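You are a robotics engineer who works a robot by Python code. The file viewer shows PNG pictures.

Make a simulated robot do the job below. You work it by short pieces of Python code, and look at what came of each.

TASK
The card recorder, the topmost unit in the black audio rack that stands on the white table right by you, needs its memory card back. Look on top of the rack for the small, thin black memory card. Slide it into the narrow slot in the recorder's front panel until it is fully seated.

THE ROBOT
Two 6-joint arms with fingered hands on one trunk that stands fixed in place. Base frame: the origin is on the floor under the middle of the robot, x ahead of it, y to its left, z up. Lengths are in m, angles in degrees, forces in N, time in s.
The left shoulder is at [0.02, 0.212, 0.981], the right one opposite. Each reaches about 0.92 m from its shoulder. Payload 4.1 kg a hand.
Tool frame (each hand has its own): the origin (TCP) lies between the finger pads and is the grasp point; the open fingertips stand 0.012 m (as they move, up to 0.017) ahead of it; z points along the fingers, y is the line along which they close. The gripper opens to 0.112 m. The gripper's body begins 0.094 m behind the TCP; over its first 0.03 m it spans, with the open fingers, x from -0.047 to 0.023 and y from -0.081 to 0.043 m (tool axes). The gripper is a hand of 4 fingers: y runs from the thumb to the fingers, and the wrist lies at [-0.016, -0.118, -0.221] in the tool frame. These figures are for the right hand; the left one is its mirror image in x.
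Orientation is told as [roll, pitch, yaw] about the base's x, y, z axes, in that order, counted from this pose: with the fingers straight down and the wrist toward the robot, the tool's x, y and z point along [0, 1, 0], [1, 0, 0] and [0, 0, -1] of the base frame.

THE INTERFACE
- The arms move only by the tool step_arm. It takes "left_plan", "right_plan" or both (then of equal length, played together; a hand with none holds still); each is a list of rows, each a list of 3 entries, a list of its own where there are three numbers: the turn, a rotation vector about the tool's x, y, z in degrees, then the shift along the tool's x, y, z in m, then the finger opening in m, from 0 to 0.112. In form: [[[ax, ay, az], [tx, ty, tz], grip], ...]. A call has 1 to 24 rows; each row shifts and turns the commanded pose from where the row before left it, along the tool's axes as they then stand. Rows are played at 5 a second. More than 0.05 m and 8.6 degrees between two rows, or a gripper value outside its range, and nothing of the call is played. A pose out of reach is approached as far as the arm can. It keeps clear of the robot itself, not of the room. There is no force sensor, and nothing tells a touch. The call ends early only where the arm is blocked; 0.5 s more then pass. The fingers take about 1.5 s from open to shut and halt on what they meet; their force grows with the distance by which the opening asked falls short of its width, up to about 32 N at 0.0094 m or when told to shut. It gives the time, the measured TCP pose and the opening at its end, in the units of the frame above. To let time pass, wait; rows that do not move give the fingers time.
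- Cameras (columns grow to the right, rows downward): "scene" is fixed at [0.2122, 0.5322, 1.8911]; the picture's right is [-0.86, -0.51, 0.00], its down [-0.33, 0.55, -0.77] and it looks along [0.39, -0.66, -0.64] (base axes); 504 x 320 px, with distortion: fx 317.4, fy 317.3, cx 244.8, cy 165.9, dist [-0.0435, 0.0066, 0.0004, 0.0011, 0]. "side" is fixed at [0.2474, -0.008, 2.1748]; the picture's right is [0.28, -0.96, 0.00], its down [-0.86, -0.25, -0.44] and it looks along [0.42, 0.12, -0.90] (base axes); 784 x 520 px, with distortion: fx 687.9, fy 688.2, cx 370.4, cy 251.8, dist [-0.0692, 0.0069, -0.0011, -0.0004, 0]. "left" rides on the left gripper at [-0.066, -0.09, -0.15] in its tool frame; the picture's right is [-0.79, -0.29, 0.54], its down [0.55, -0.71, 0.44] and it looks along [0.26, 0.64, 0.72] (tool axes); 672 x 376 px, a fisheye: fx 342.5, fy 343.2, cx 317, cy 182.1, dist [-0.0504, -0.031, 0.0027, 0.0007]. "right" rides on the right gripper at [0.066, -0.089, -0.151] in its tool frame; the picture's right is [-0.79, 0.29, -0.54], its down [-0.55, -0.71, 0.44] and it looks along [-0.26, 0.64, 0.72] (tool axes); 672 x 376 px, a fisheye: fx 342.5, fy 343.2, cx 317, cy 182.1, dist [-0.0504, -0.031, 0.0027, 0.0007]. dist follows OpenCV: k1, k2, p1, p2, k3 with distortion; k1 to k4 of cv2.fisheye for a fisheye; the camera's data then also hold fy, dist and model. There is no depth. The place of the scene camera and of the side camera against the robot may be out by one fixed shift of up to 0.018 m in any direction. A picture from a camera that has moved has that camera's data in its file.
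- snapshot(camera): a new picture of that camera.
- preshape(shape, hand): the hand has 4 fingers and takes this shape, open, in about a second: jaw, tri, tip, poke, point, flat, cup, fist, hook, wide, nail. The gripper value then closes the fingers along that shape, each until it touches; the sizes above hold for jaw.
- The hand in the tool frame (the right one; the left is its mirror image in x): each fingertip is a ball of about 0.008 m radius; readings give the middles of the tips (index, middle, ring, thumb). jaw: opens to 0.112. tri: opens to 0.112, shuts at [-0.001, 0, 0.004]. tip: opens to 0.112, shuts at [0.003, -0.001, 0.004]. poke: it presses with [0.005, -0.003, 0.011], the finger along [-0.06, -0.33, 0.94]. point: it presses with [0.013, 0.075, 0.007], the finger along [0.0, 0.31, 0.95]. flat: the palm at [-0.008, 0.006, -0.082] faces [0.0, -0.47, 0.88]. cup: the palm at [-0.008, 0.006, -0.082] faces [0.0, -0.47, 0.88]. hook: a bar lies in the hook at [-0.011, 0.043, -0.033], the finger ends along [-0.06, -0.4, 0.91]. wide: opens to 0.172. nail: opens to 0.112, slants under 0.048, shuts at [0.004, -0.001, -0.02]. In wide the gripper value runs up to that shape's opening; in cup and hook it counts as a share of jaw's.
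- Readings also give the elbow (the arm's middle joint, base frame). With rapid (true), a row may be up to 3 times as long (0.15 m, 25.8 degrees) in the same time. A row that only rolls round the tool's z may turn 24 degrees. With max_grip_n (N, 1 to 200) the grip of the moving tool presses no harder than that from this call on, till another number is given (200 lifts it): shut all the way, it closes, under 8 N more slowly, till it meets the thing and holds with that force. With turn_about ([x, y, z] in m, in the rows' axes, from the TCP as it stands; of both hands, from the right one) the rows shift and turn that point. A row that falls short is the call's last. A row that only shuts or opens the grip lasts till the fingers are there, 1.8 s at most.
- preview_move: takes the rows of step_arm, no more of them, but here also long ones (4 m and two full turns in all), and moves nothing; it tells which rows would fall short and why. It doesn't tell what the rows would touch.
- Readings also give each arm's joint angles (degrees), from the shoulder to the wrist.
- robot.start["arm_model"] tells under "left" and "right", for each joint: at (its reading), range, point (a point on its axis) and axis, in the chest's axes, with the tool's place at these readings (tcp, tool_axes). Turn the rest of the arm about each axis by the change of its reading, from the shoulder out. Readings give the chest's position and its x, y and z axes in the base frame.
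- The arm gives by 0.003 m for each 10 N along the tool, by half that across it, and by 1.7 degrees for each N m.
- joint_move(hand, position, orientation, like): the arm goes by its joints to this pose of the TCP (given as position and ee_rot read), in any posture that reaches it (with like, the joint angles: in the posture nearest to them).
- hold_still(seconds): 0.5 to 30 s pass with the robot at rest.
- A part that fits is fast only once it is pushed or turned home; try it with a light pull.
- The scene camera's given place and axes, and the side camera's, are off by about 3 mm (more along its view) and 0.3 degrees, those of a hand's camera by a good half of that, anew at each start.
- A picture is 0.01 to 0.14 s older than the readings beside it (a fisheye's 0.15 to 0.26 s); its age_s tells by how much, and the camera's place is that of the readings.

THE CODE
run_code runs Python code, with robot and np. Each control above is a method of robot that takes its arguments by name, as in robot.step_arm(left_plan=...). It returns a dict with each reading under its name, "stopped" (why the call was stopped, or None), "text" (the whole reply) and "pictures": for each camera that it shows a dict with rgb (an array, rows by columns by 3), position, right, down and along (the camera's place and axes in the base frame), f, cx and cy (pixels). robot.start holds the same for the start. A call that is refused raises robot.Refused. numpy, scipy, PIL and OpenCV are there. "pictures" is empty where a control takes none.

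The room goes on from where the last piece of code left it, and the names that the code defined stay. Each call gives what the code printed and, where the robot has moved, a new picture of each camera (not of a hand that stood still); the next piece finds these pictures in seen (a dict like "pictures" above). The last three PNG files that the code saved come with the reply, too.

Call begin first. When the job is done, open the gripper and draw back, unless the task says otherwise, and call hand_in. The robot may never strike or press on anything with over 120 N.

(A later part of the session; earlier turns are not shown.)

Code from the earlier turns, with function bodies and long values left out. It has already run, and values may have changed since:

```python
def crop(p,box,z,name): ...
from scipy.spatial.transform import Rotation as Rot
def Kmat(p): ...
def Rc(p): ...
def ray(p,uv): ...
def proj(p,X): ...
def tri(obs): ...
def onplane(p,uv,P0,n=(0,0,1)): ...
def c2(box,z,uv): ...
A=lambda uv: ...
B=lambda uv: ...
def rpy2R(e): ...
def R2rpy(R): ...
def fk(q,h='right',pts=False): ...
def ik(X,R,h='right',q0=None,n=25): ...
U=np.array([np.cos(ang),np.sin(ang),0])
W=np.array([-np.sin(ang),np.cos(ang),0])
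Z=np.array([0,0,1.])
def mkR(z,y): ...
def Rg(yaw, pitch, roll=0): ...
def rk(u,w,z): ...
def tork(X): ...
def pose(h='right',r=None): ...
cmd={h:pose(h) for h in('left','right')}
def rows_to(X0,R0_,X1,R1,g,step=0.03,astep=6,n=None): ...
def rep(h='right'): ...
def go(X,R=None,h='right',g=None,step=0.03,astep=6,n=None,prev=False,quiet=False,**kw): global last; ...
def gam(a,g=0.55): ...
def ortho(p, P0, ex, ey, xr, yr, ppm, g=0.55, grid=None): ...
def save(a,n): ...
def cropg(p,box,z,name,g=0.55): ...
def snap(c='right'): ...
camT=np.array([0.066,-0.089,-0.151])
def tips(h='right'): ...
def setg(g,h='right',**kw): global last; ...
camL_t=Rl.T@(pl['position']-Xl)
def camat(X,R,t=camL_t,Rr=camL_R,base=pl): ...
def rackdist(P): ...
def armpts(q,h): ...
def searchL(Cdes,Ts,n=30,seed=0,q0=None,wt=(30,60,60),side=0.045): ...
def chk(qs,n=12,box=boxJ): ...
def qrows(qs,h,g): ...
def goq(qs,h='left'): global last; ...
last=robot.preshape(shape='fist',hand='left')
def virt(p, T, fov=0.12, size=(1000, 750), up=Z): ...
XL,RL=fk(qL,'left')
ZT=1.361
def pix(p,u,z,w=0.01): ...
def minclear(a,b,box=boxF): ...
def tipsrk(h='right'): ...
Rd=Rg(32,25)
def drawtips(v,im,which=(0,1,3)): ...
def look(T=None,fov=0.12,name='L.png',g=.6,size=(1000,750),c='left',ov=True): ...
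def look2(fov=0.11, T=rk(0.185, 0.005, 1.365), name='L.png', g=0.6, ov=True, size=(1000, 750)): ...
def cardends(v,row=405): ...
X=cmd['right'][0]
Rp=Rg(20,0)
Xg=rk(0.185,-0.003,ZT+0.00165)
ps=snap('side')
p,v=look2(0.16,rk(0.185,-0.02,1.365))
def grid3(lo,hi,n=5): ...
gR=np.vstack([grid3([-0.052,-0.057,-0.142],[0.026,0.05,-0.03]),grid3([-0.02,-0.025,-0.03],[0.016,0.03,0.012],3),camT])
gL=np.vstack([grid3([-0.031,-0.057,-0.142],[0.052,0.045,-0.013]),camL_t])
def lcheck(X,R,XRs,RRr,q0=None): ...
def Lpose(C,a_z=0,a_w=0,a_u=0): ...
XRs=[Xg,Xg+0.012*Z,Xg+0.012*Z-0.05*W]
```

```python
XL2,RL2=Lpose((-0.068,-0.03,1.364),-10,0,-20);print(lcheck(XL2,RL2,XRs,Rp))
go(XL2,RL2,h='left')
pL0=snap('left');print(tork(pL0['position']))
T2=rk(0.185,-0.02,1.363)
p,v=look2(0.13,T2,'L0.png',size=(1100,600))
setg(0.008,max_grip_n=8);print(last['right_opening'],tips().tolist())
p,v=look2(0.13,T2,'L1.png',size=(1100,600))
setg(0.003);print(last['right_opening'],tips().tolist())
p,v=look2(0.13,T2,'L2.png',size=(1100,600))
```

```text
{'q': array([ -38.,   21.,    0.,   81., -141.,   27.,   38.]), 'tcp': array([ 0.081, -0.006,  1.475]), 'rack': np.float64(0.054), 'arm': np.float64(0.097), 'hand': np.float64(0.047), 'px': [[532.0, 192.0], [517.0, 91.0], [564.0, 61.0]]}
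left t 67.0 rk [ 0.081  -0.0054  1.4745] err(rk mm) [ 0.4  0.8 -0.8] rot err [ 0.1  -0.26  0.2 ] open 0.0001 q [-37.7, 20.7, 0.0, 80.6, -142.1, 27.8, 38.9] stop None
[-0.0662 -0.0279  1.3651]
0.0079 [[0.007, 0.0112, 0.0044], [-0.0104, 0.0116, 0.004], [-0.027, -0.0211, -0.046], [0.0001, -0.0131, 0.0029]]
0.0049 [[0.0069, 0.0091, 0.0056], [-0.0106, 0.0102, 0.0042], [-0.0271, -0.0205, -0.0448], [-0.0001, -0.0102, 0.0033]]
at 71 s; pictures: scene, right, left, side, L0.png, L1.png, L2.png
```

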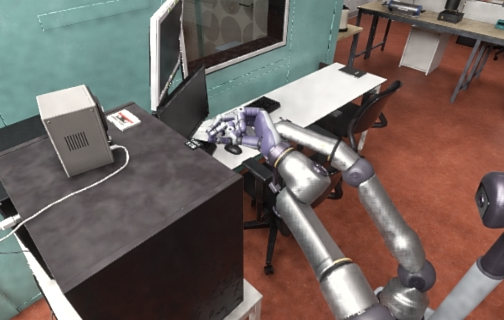

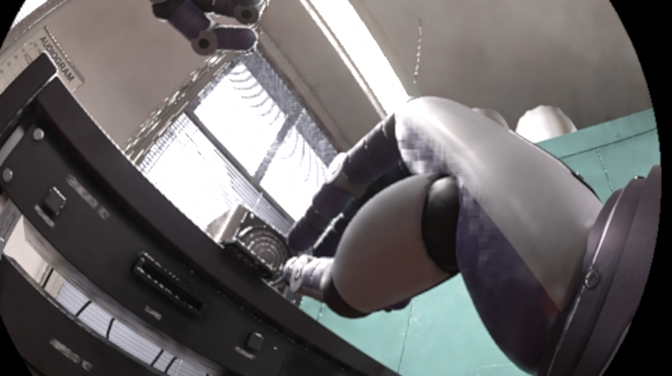

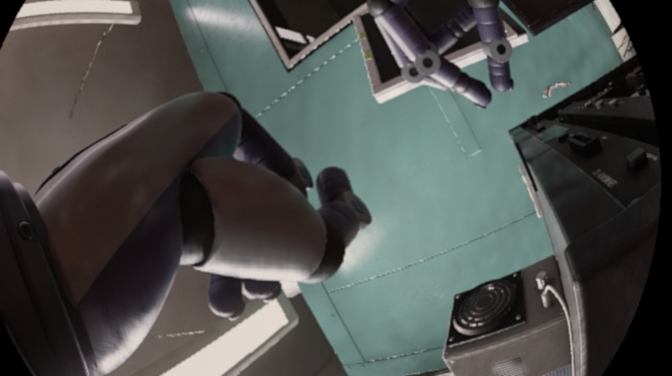

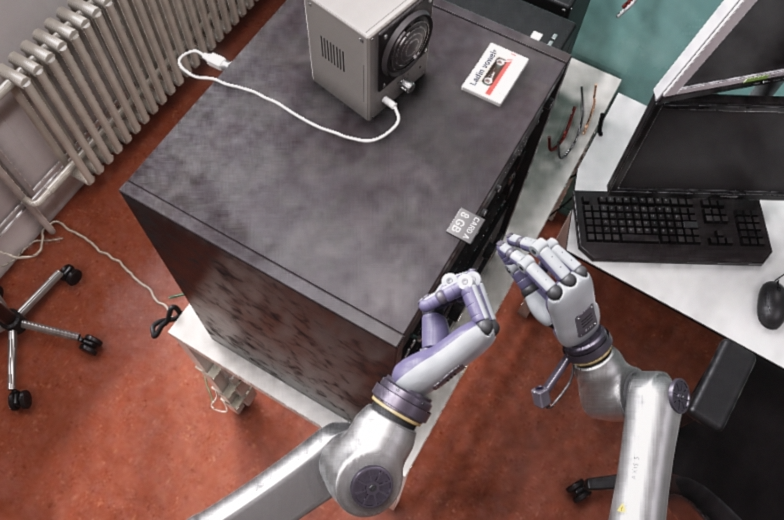

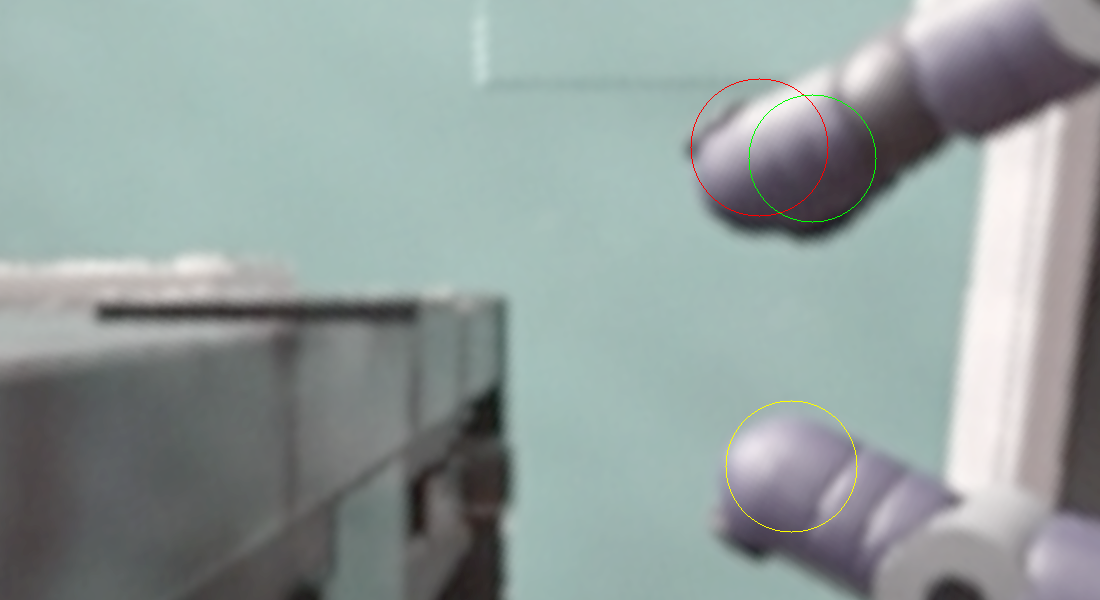

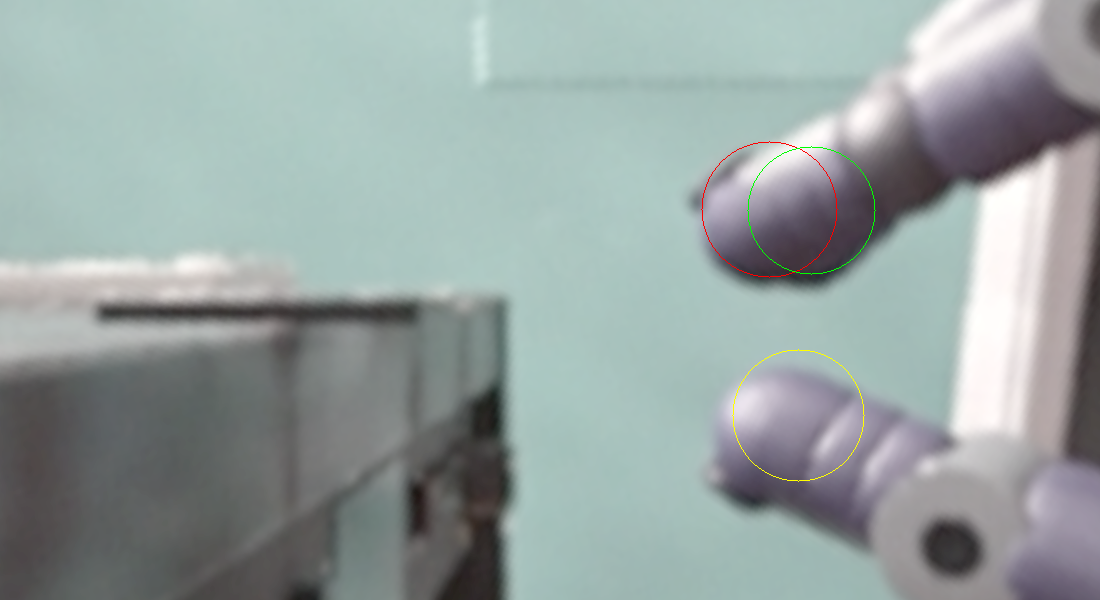

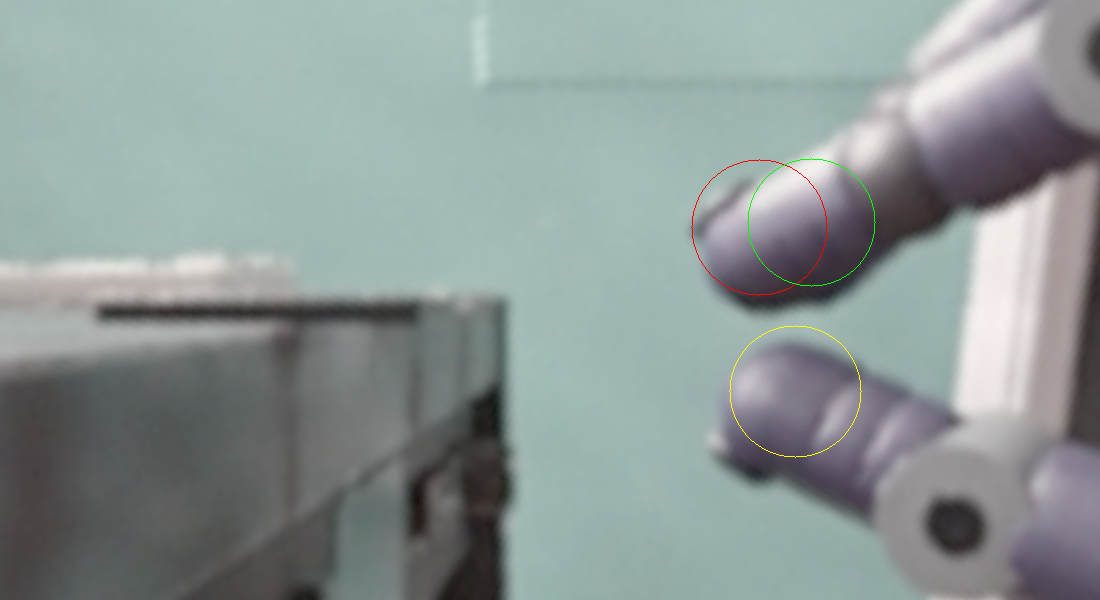

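```python
for y in (16,14,12,10):
    print(y,[[q.round(0).tolist() for q in ik(x,Rg(y,0),q0=last['right_joint angles'])] for x in (Xg+0.002*Z,Xg+0.008*Z,Xg+0.008*Z-0.04*W)])
setg(0.012)
Rp=Rg(14,0)
go(Xg+0.002*Z-0.02*W,Rp,step=0.008,astep=2)
print(tipsrk())
p,v=look2(0.09,rk(0.185,-0.005,1.363),'L0.png',size=(1100,600),ov=False)
```

```text
16 [[[-7.0, 48.0, 0.0, 30.0, 105.0, 56.0, -99.0]], [[-7.0, 49.0, 0.0, 28.0, 104.0, 55.0, -98.0]], [[-3.0, 45.0, 0.0, 33.0, 105.0, 59.0, -98.0]]]
14 [[[-6.0, 51.0, 0.0, 25.0, 103.0, 57.0, -95.0]], [[-7.0, 51.0, 0.0, 22.0, 102.0, 56.0, -93.0]], [[-3.0, 47.0, 0.0, 29.0, 104.0, 60.0, -94.0]]]
12 [[[-6.0, 54.0, 0.0, 18.0, 101.0, 58.0, -89.0]], [[-7.0, 55.0, 0.0, 15.0, 100.0, 57.0, -87.0]], [[-3.0, 50.0, 0.0, 23.0, 102.0, 61.0, -89.0]]]
10 [[[-6.0, 59.0, 0.0, 7.0, 97.0, 59.0, -81.0]], [], [[-3.0, 53.0, 0.0, 16.0, 100.0, 62.0, -83.0]]]
right t 72.9 rk [ 0.1844 -0.0219  1.363 ] err(rk mm) [-0.6  1.1 -1.6] rot err [-0.4   0.04 -0.1 ] open 0.0145 q [-4.8, 48.0, 0.0, 29.4, 104.3, 59.1, -96.2] stop None
[[ 0.178  -0.0163  1.3775]
 [ 0.196  -0.0207  1.3775]
 [ 0.1997 -0.0721  1.3428]
 [ 0.185  -0.0193  1.3484]]
at 73 s; pictures: scene, right, side, L0.png
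```

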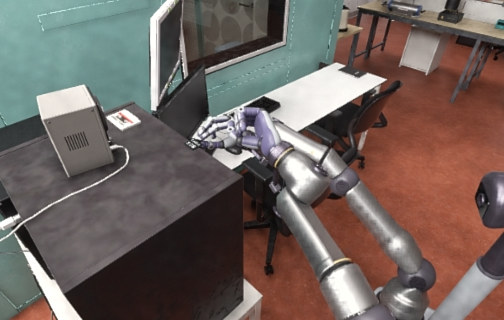

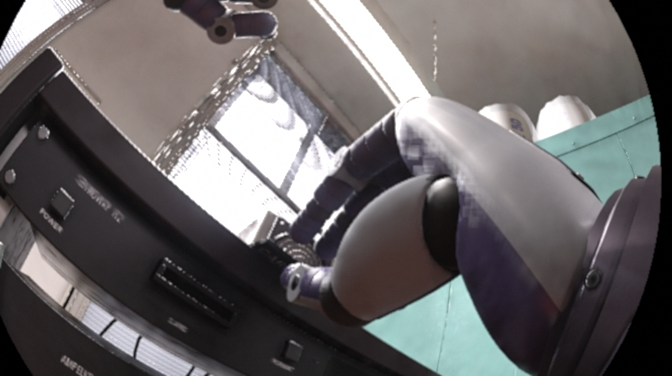

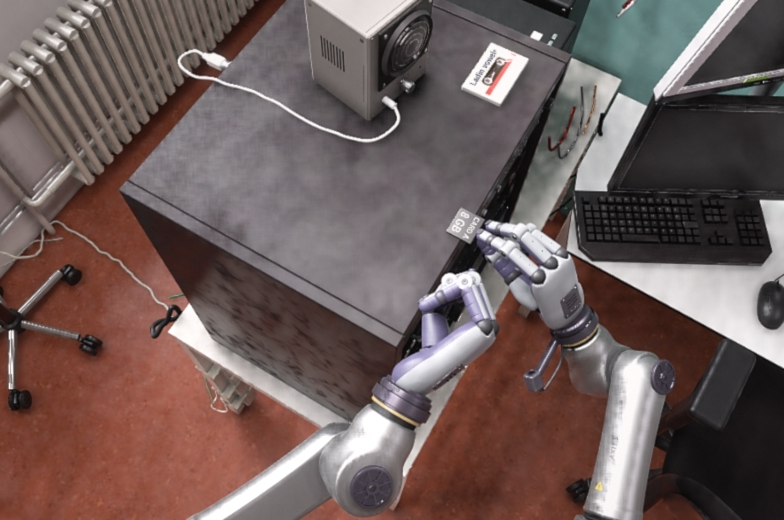

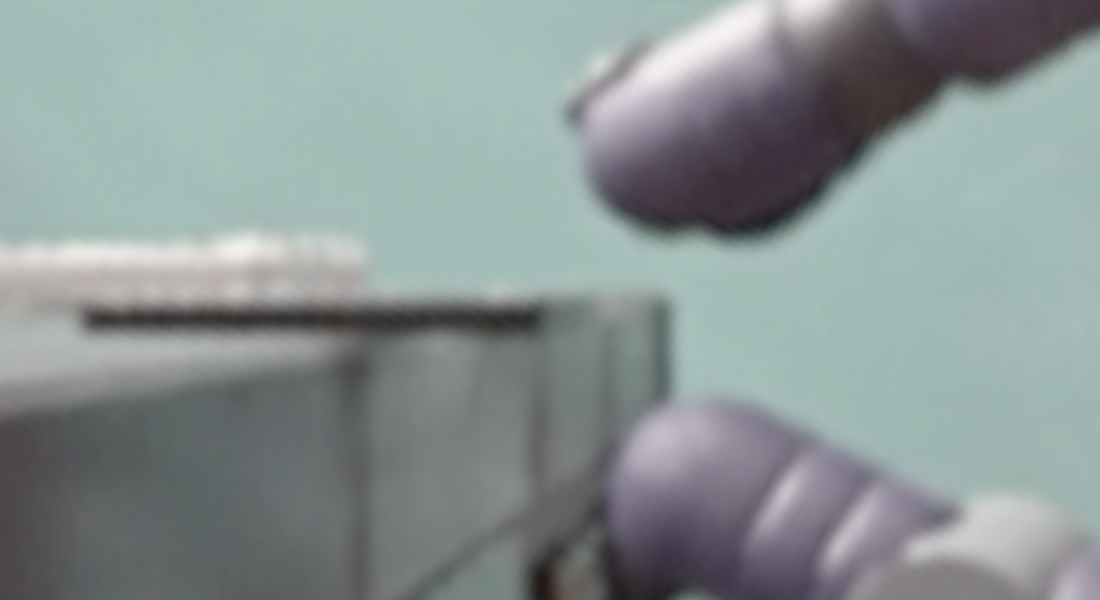

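```python
go(cmd['right'][0]+0.013*W,Rp,step=0.003)
print(tipsrk())
T3=rk(0.185,0.0,1.360)
p,v=look2(0.07,T3,'L0.png',size=(1100,750),ov=False)
save(gam(virt(snap(),rk(0.185,0.0,1.360),0.08)['rgb'],.55),'R0.png')
```

```text
right t 74.7 rk [ 0.1836 -0.0092  1.3642] err(rk mm) [-1.4  0.8 -0.4] rot err [-0.3   0.05 -0.  ] open 0.0145 q [-6.1, 49.4, 0.0, 27.2, 103.8, 57.6, -95.7] stop None
[[ 0.1772 -0.0037  1.3787]
 [ 0.1952 -0.008   1.3787]
 [ 0.199  -0.0594  1.3439]
 [ 0.1842 -0.0066  1.3496]]
at 76 s; pictures: scene, right, side, L0.png, R0.png
```

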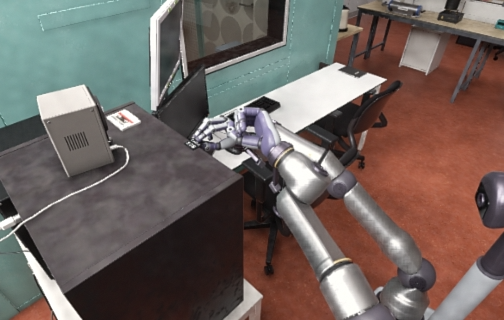

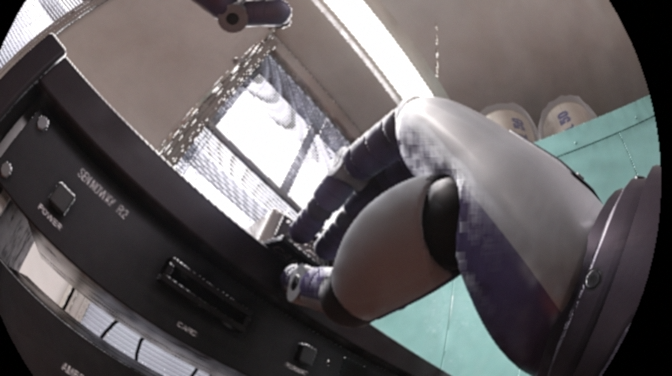

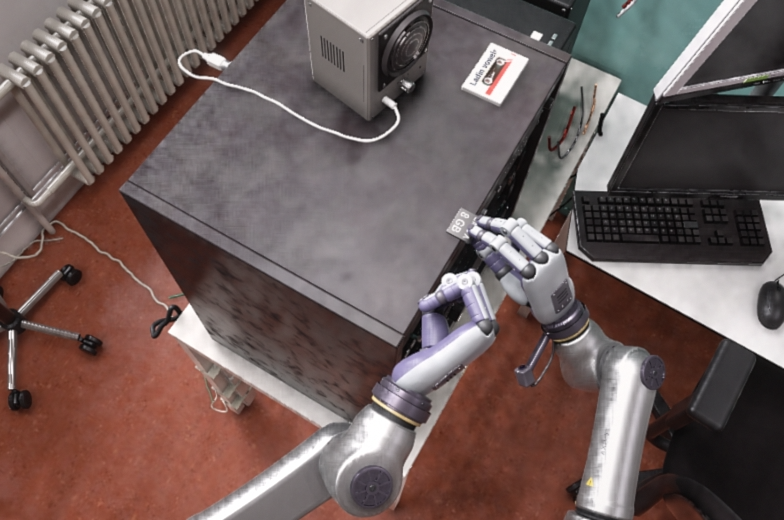

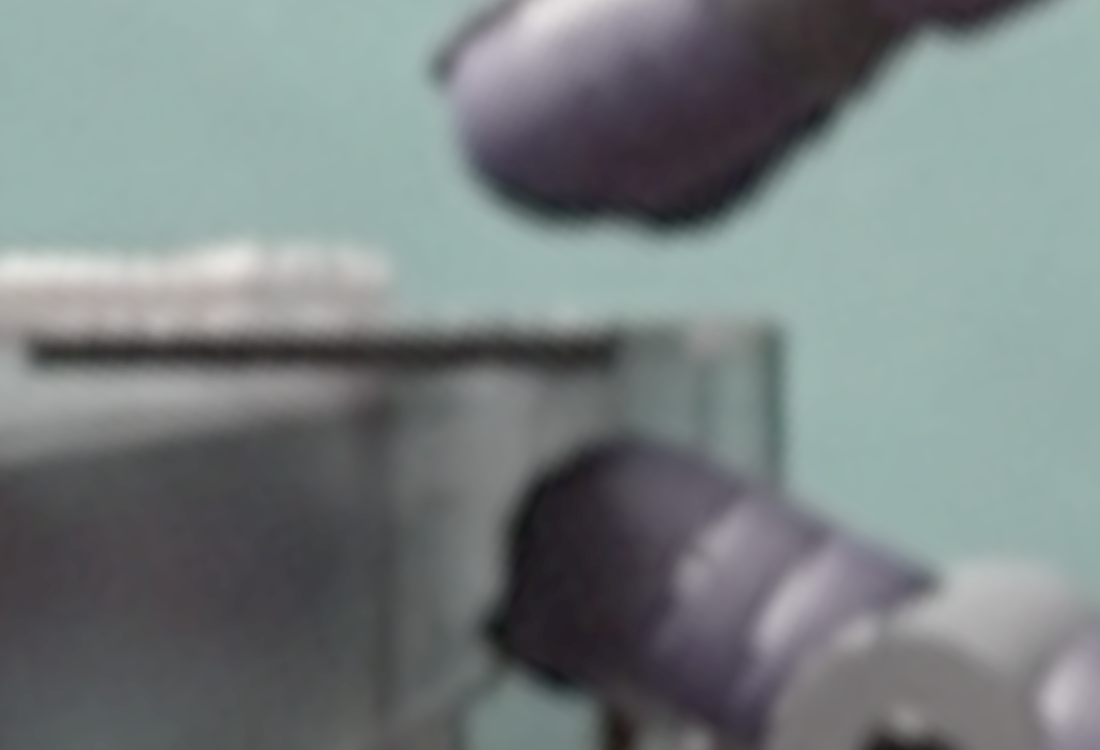

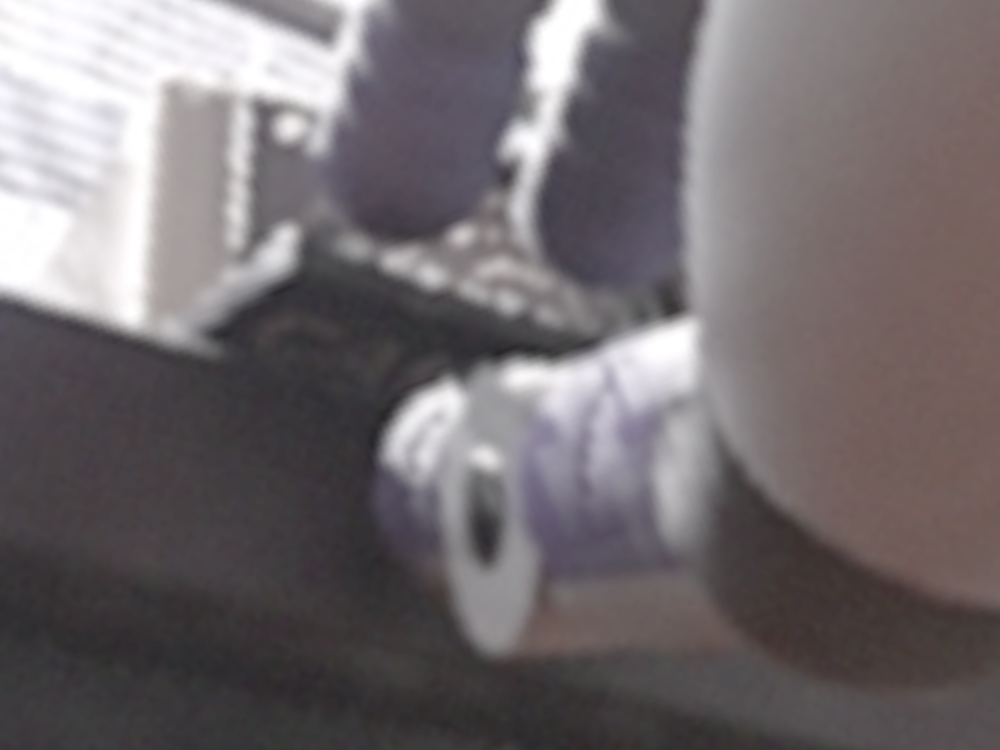

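```python
go(cmd['right'][0]+0.003*W-0.0008*Z,Rp,step=0.001)
p,v=look2(0.07,T3,'L0.png',size=(1100,750),ov=False)
setg(0.0065)
print(tipsrk(),last['right_opening'])
p,v=look2(0.07,T3,'L1.png',size=(1100,750),ov=False)
```

```text
right t 76.6 rk [ 0.1844 -0.0068  1.3637] err(rk mm) [-0.6  0.2 -0.2] rot err [-0.2   0.03 -0.3 ] open 0.0142 q [-6.1, 49.5, 0.0, 27.3, 103.9, 57.6, -96.0] stop None
[[ 0.1786 -0.0008  1.3762]
 [ 0.1953 -0.0053  1.3757]
 [ 0.1967 -0.0673  1.3414]
 [ 0.1845 -0.0053  1.3584]] 0.0097
at 79 s; pictures: scene, right, side, L0.png, L1.png
```

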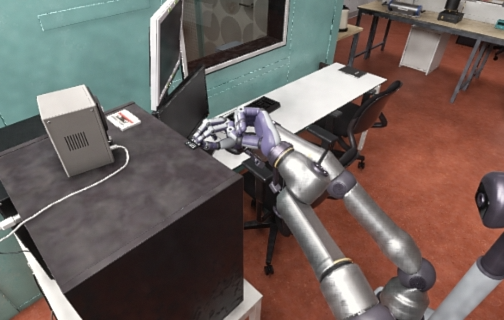

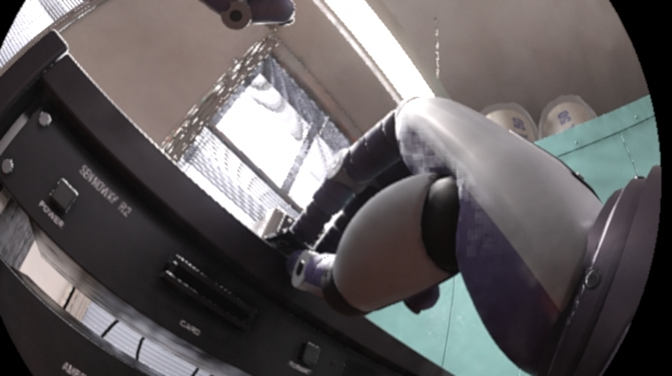

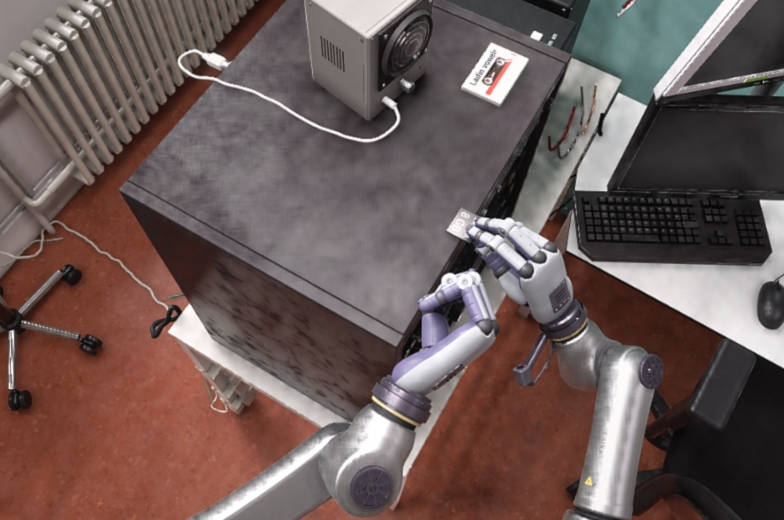

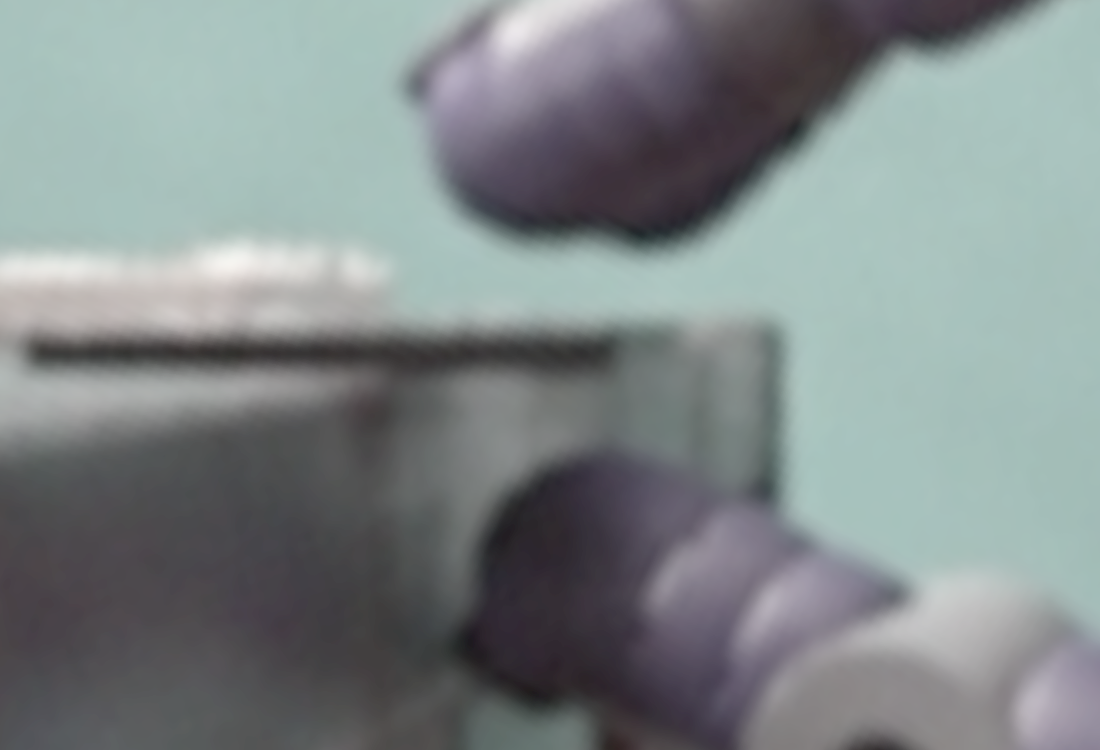

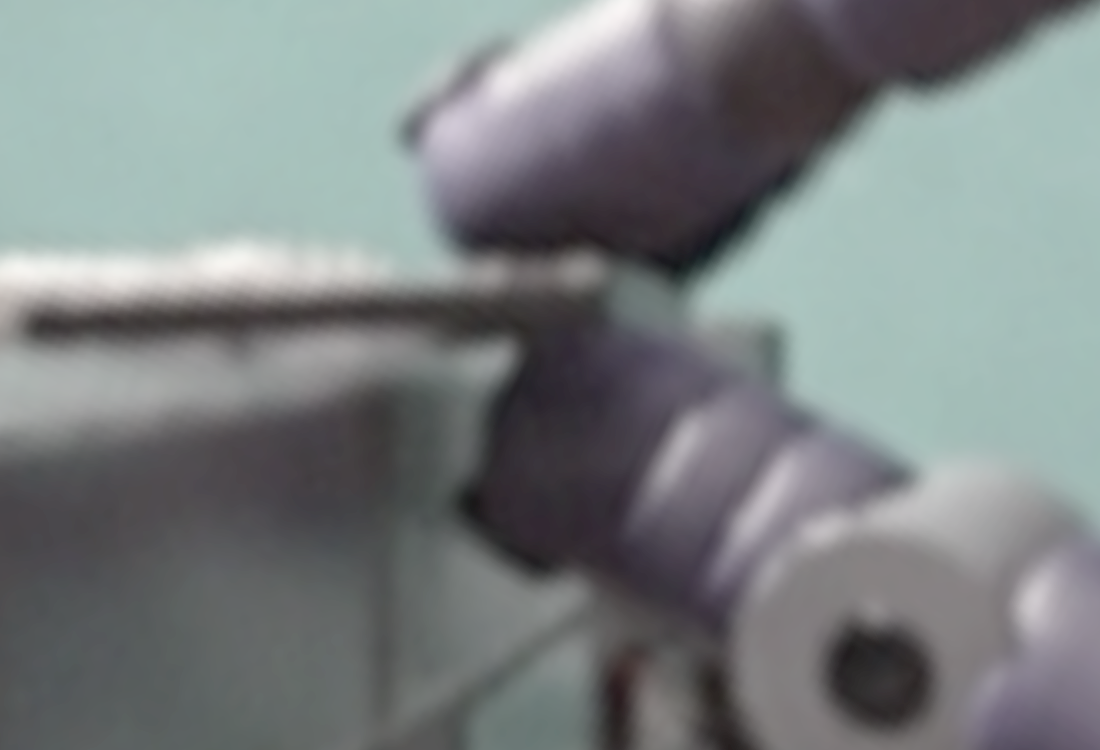

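```python
last=robot.hold_still(seconds=1.0);rep();print(tips(),tipsrk())
p,v=look2(0.07,T3,'L1.png',size=(1100,750),ov=True)
save(gam(virt(snap(),rk(0.185,0.0,1.360),0.08)['rgb'],.55),'R0.png')
ps=snap('side')
save(ortho(ps,rk(0,0,1.375),U,W,(0.14,0.23),(-0.04,0.04),10000,g=.8,grid=.01),'a.png')
```

```text
right t 79.7 rk [ 0.1839 -0.0067  1.3649] err(rk mm) [-1.1  0.3  1. ] rot err [-0.39  0.07 -0.2 ] open 0.0062 q [-6.2, 49.5, 0.0, 27.2, 103.9, 57.5, -96.0] stop None
[[ 0.0073  0.0107  0.0039]
 [-0.0115  0.0107  0.0044]
 [-0.0275 -0.024  -0.0623]
 [ 0.0001 -0.0061  0.0025]] [[ 0.1778 -0.001   1.3756]
 [ 0.1962 -0.0051  1.3756]
 [ 0.1953 -0.074   1.3413]
 [ 0.1844 -0.0043  1.3588]]
at 81 s; pictures: scene, right, side, L1.png, R0.png, a.png
```

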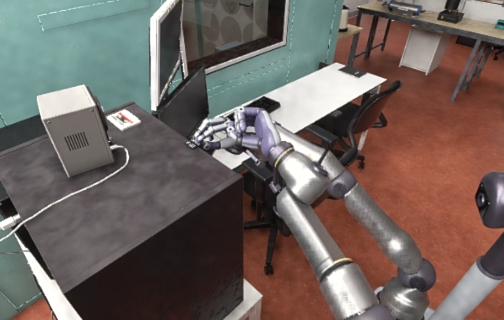

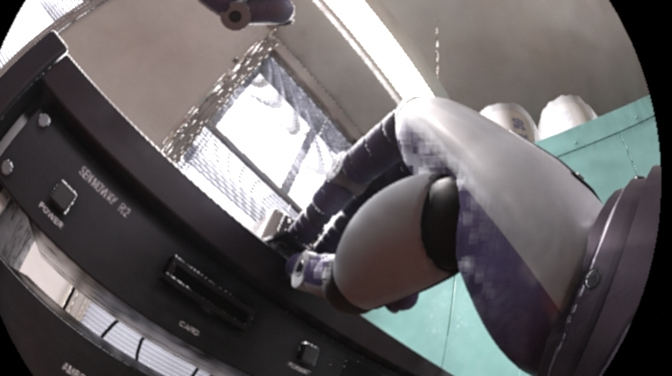

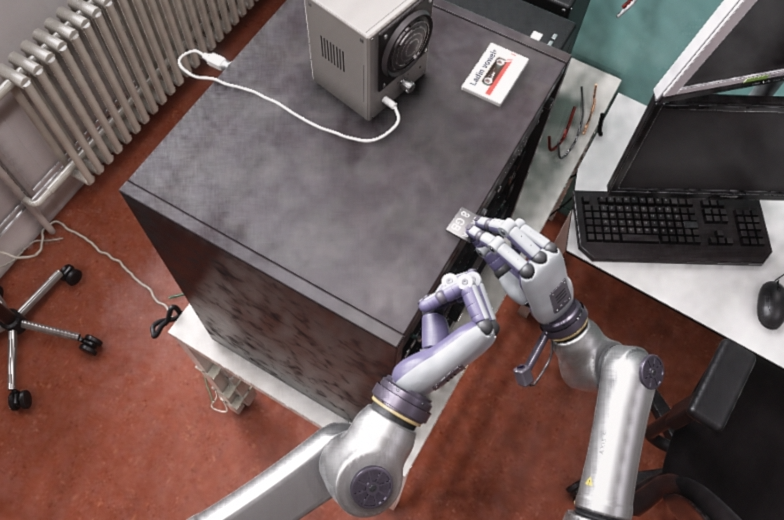

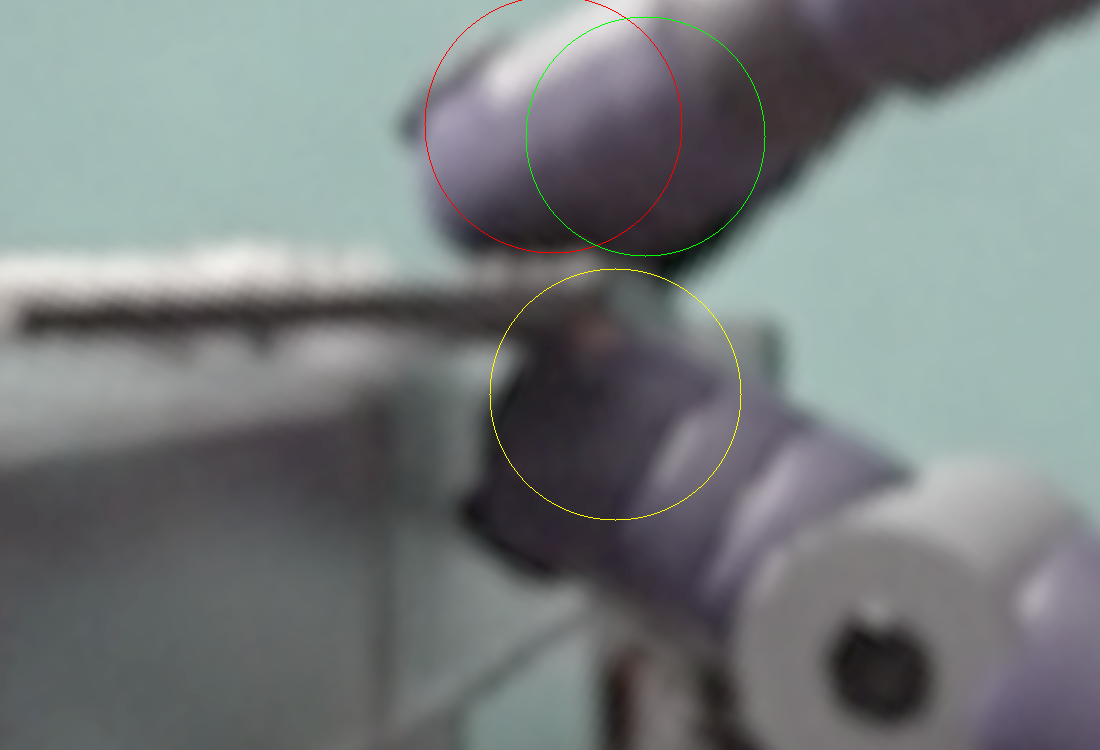

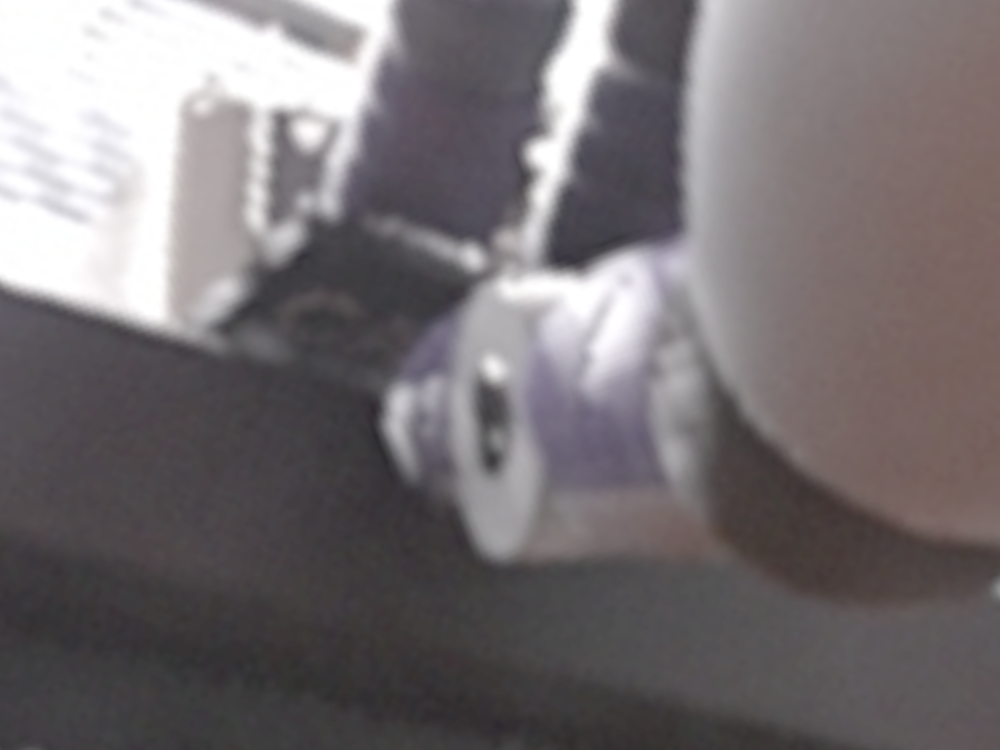

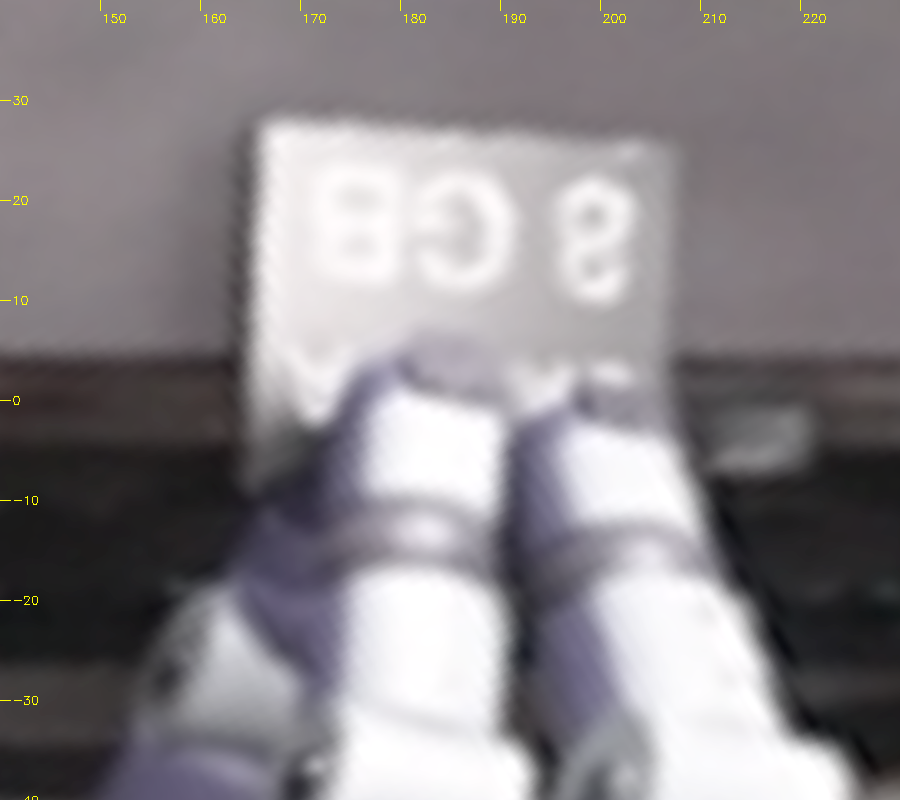

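```python
go(cmd['right'][0]-0.0023*W-0.001*Z,Rp,step=0.0006);print(tips())
p,v=look2(0.07,T3,'L1.png',size=(1100,750),ov=False)
ps=snap('side')
save(ortho(ps,rk(0,0,1.375),U,W,(0.14,0.23),(-0.04,0.04),10000,g=.8,grid=.01),'a.png')
```

```text
right t 82.6 rk [ 0.1847 -0.0092  1.3632] err(rk mm) [-0.3  0.1  0.3] rot err [-0.29  0.08 -0.1 ] open 0.0066 q [-5.9, 49.2, 0.0, 28.0, 104.2, 57.9, -96.4] stop None
[[ 0.0061  0.0112  0.0054]
 [-0.0115  0.0107  0.0044]
 [-0.0267 -0.0215 -0.0461]
 [ 0.0004 -0.0118  0.0017]]
at 84 s; pictures: scene, side, L1.png, a.png
```

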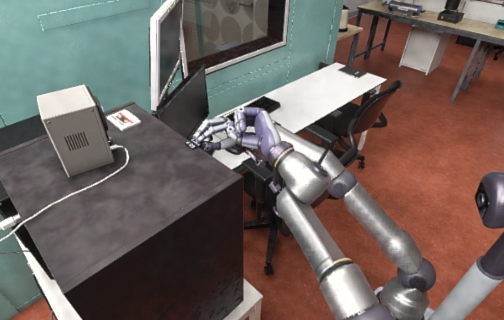

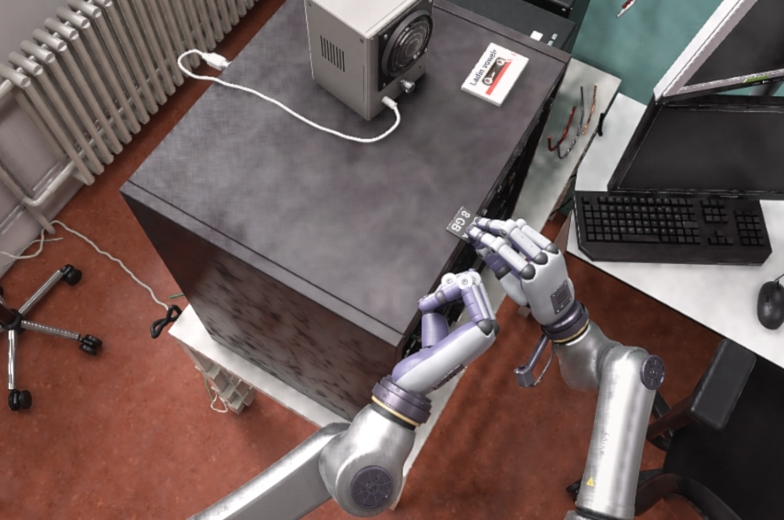

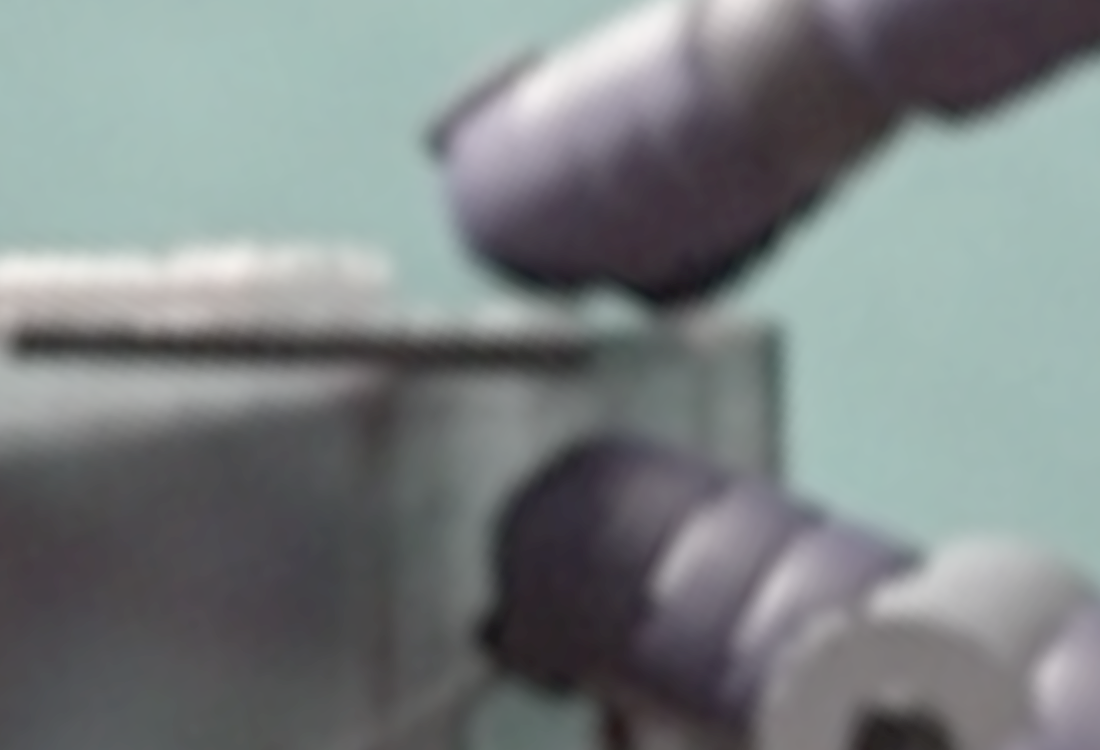

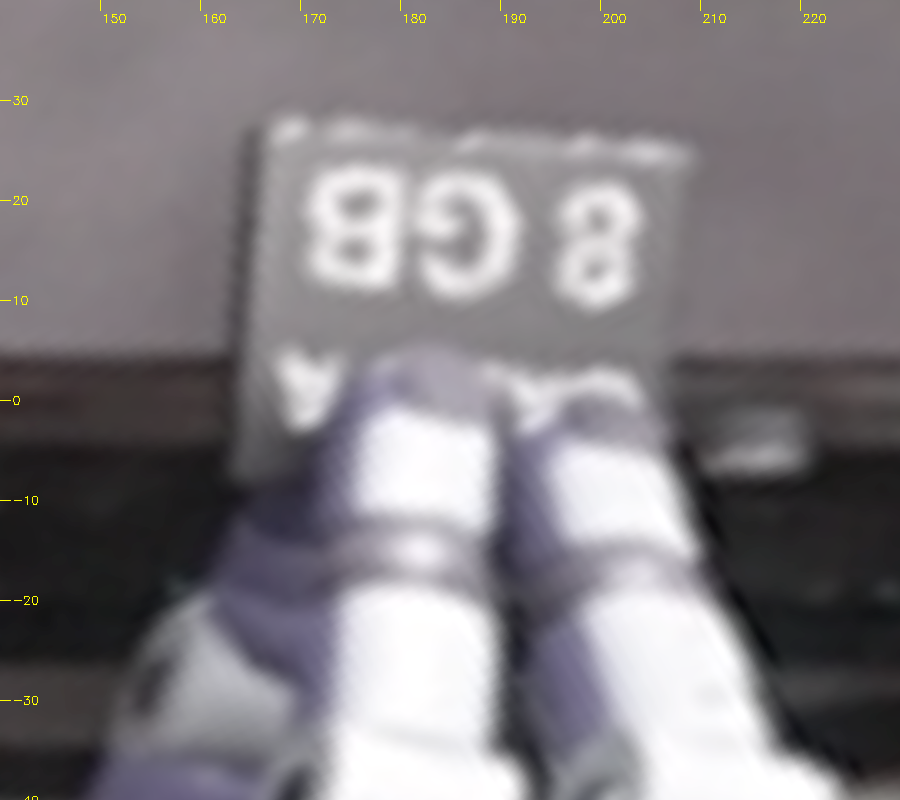

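```python
p,v=look2(0.07,T3,'L0.png',size=(1100,750),ov=False)
go(cmd['right'][0]+0.0013*Z,Rp,step=0.0006);print(tips())
p,v=look2(0.07,T3,'L1.png',size=(1100,750),ov=False)
```

```text
right t 84.8 rk [ 0.1844 -0.0083  1.363 ] err(rk mm) [-0.6  1.  -1.2] rot err [-0.3   0.03 -0.3 ] open 0.0047 q [-6.0, 49.3, 0.0, 27.7, 104.1, 57.8, -96.2] stop None
[[ 0.0061  0.0112  0.0054]
 [-0.0115  0.0107  0.0044]
 [-0.027  -0.0212 -0.0458]
 [-0.0006 -0.0122  0.0041]]
at 85 s; pictures: scene, side, L0.png, L1.png
```

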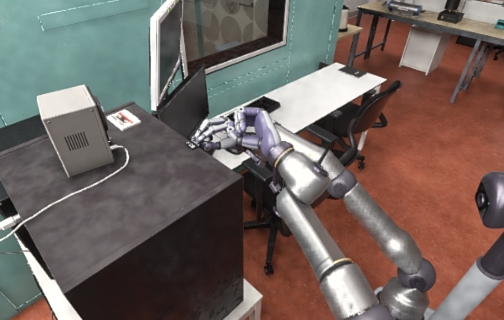

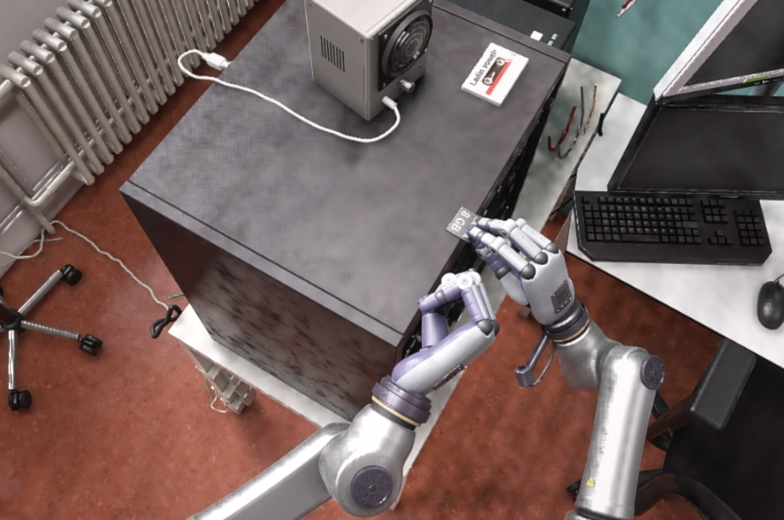

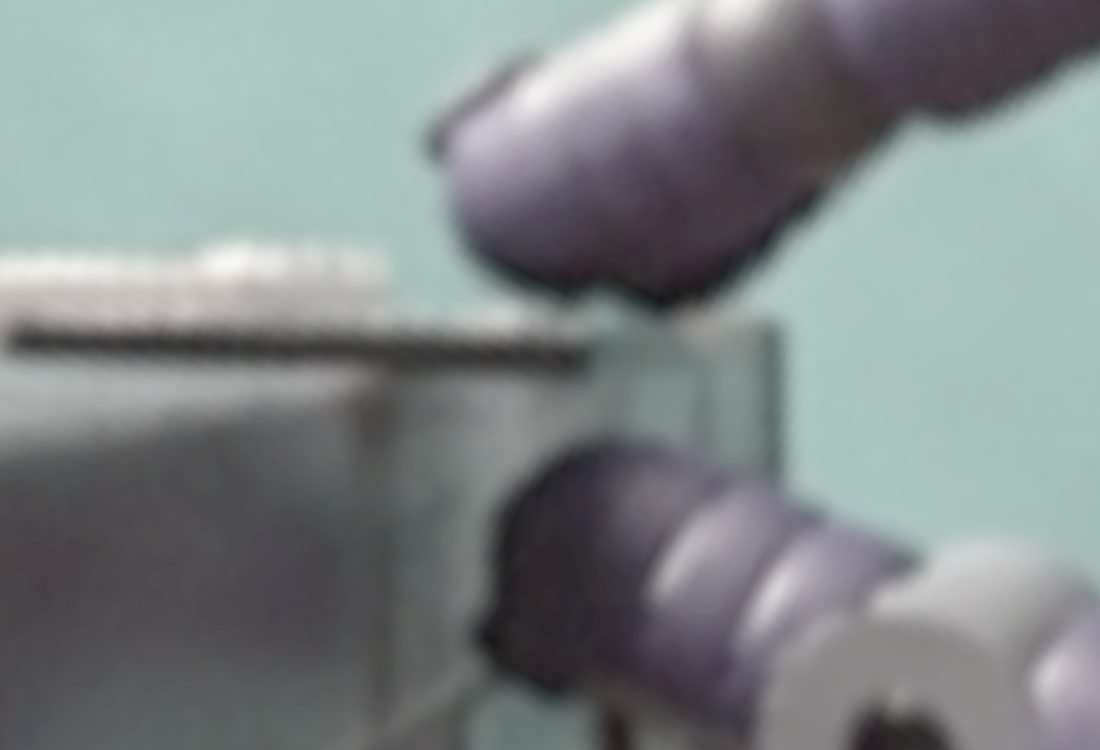

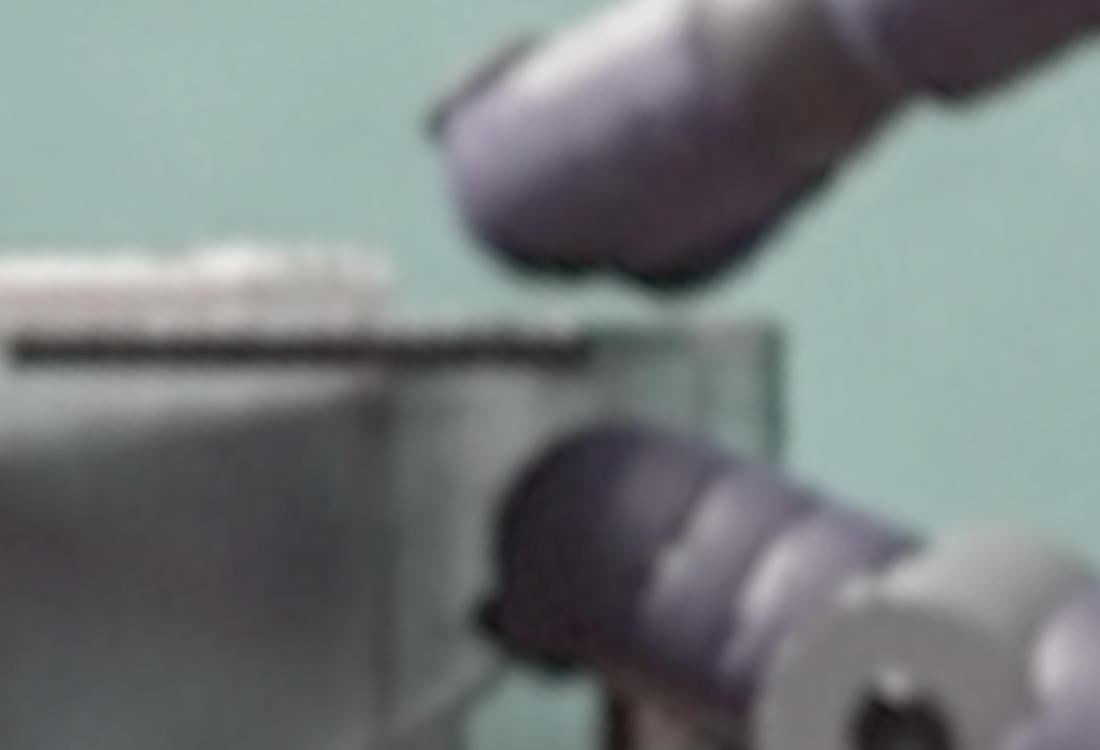

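```python
go(cmd['right'][0]+0.0005*Z+0.0008*W,Rp,step=0.0006)
p,v=look2(0.07,T3,'L0.png',size=(1100,750),ov=False)
setg(0.0,max_grip_n=6);last=robot.hold_still(seconds=1.0);rep();print(tips())
p,v=look2(0.07,T3,'L1.png',size=(1100,750),ov=False)
ps=snap('side')
save(ortho(ps,rk(0,0,1.375),U,W,(0.14,0.23),(-0.04,0.04),10000,g=.8,grid=.01),'a.png')
```

```text
right t 85.9 rk [ 0.1851 -0.0076  1.3626] err(rk mm) [ 0.1  0.9 -2.1] rot err [-0.3   0.05 -0.2 ] open 0.0047 q [-6.1, 49.4, 0.0, 27.5, 104.0, 57.7, -96.1] stop None
right t 88.5 rk [ 0.1844 -0.0078  1.3634] err(rk mm) [-0.6  0.7 -1.3] rot err [-0.3   0.04 -0.1 ] open 0.0001 q [-6.1, 49.5, 0.0, 27.2, 103.9, 57.6, -95.8] stop None
[[ 0.0073  0.0076  0.0056]
 [-0.0113  0.0071  0.0043]
 [-0.0271 -0.0234 -0.0593]
 [-0.001  -0.009   0.0045]]
at 89 s; pictures: scene, right, side, L0.png, L1.png, a.png
```

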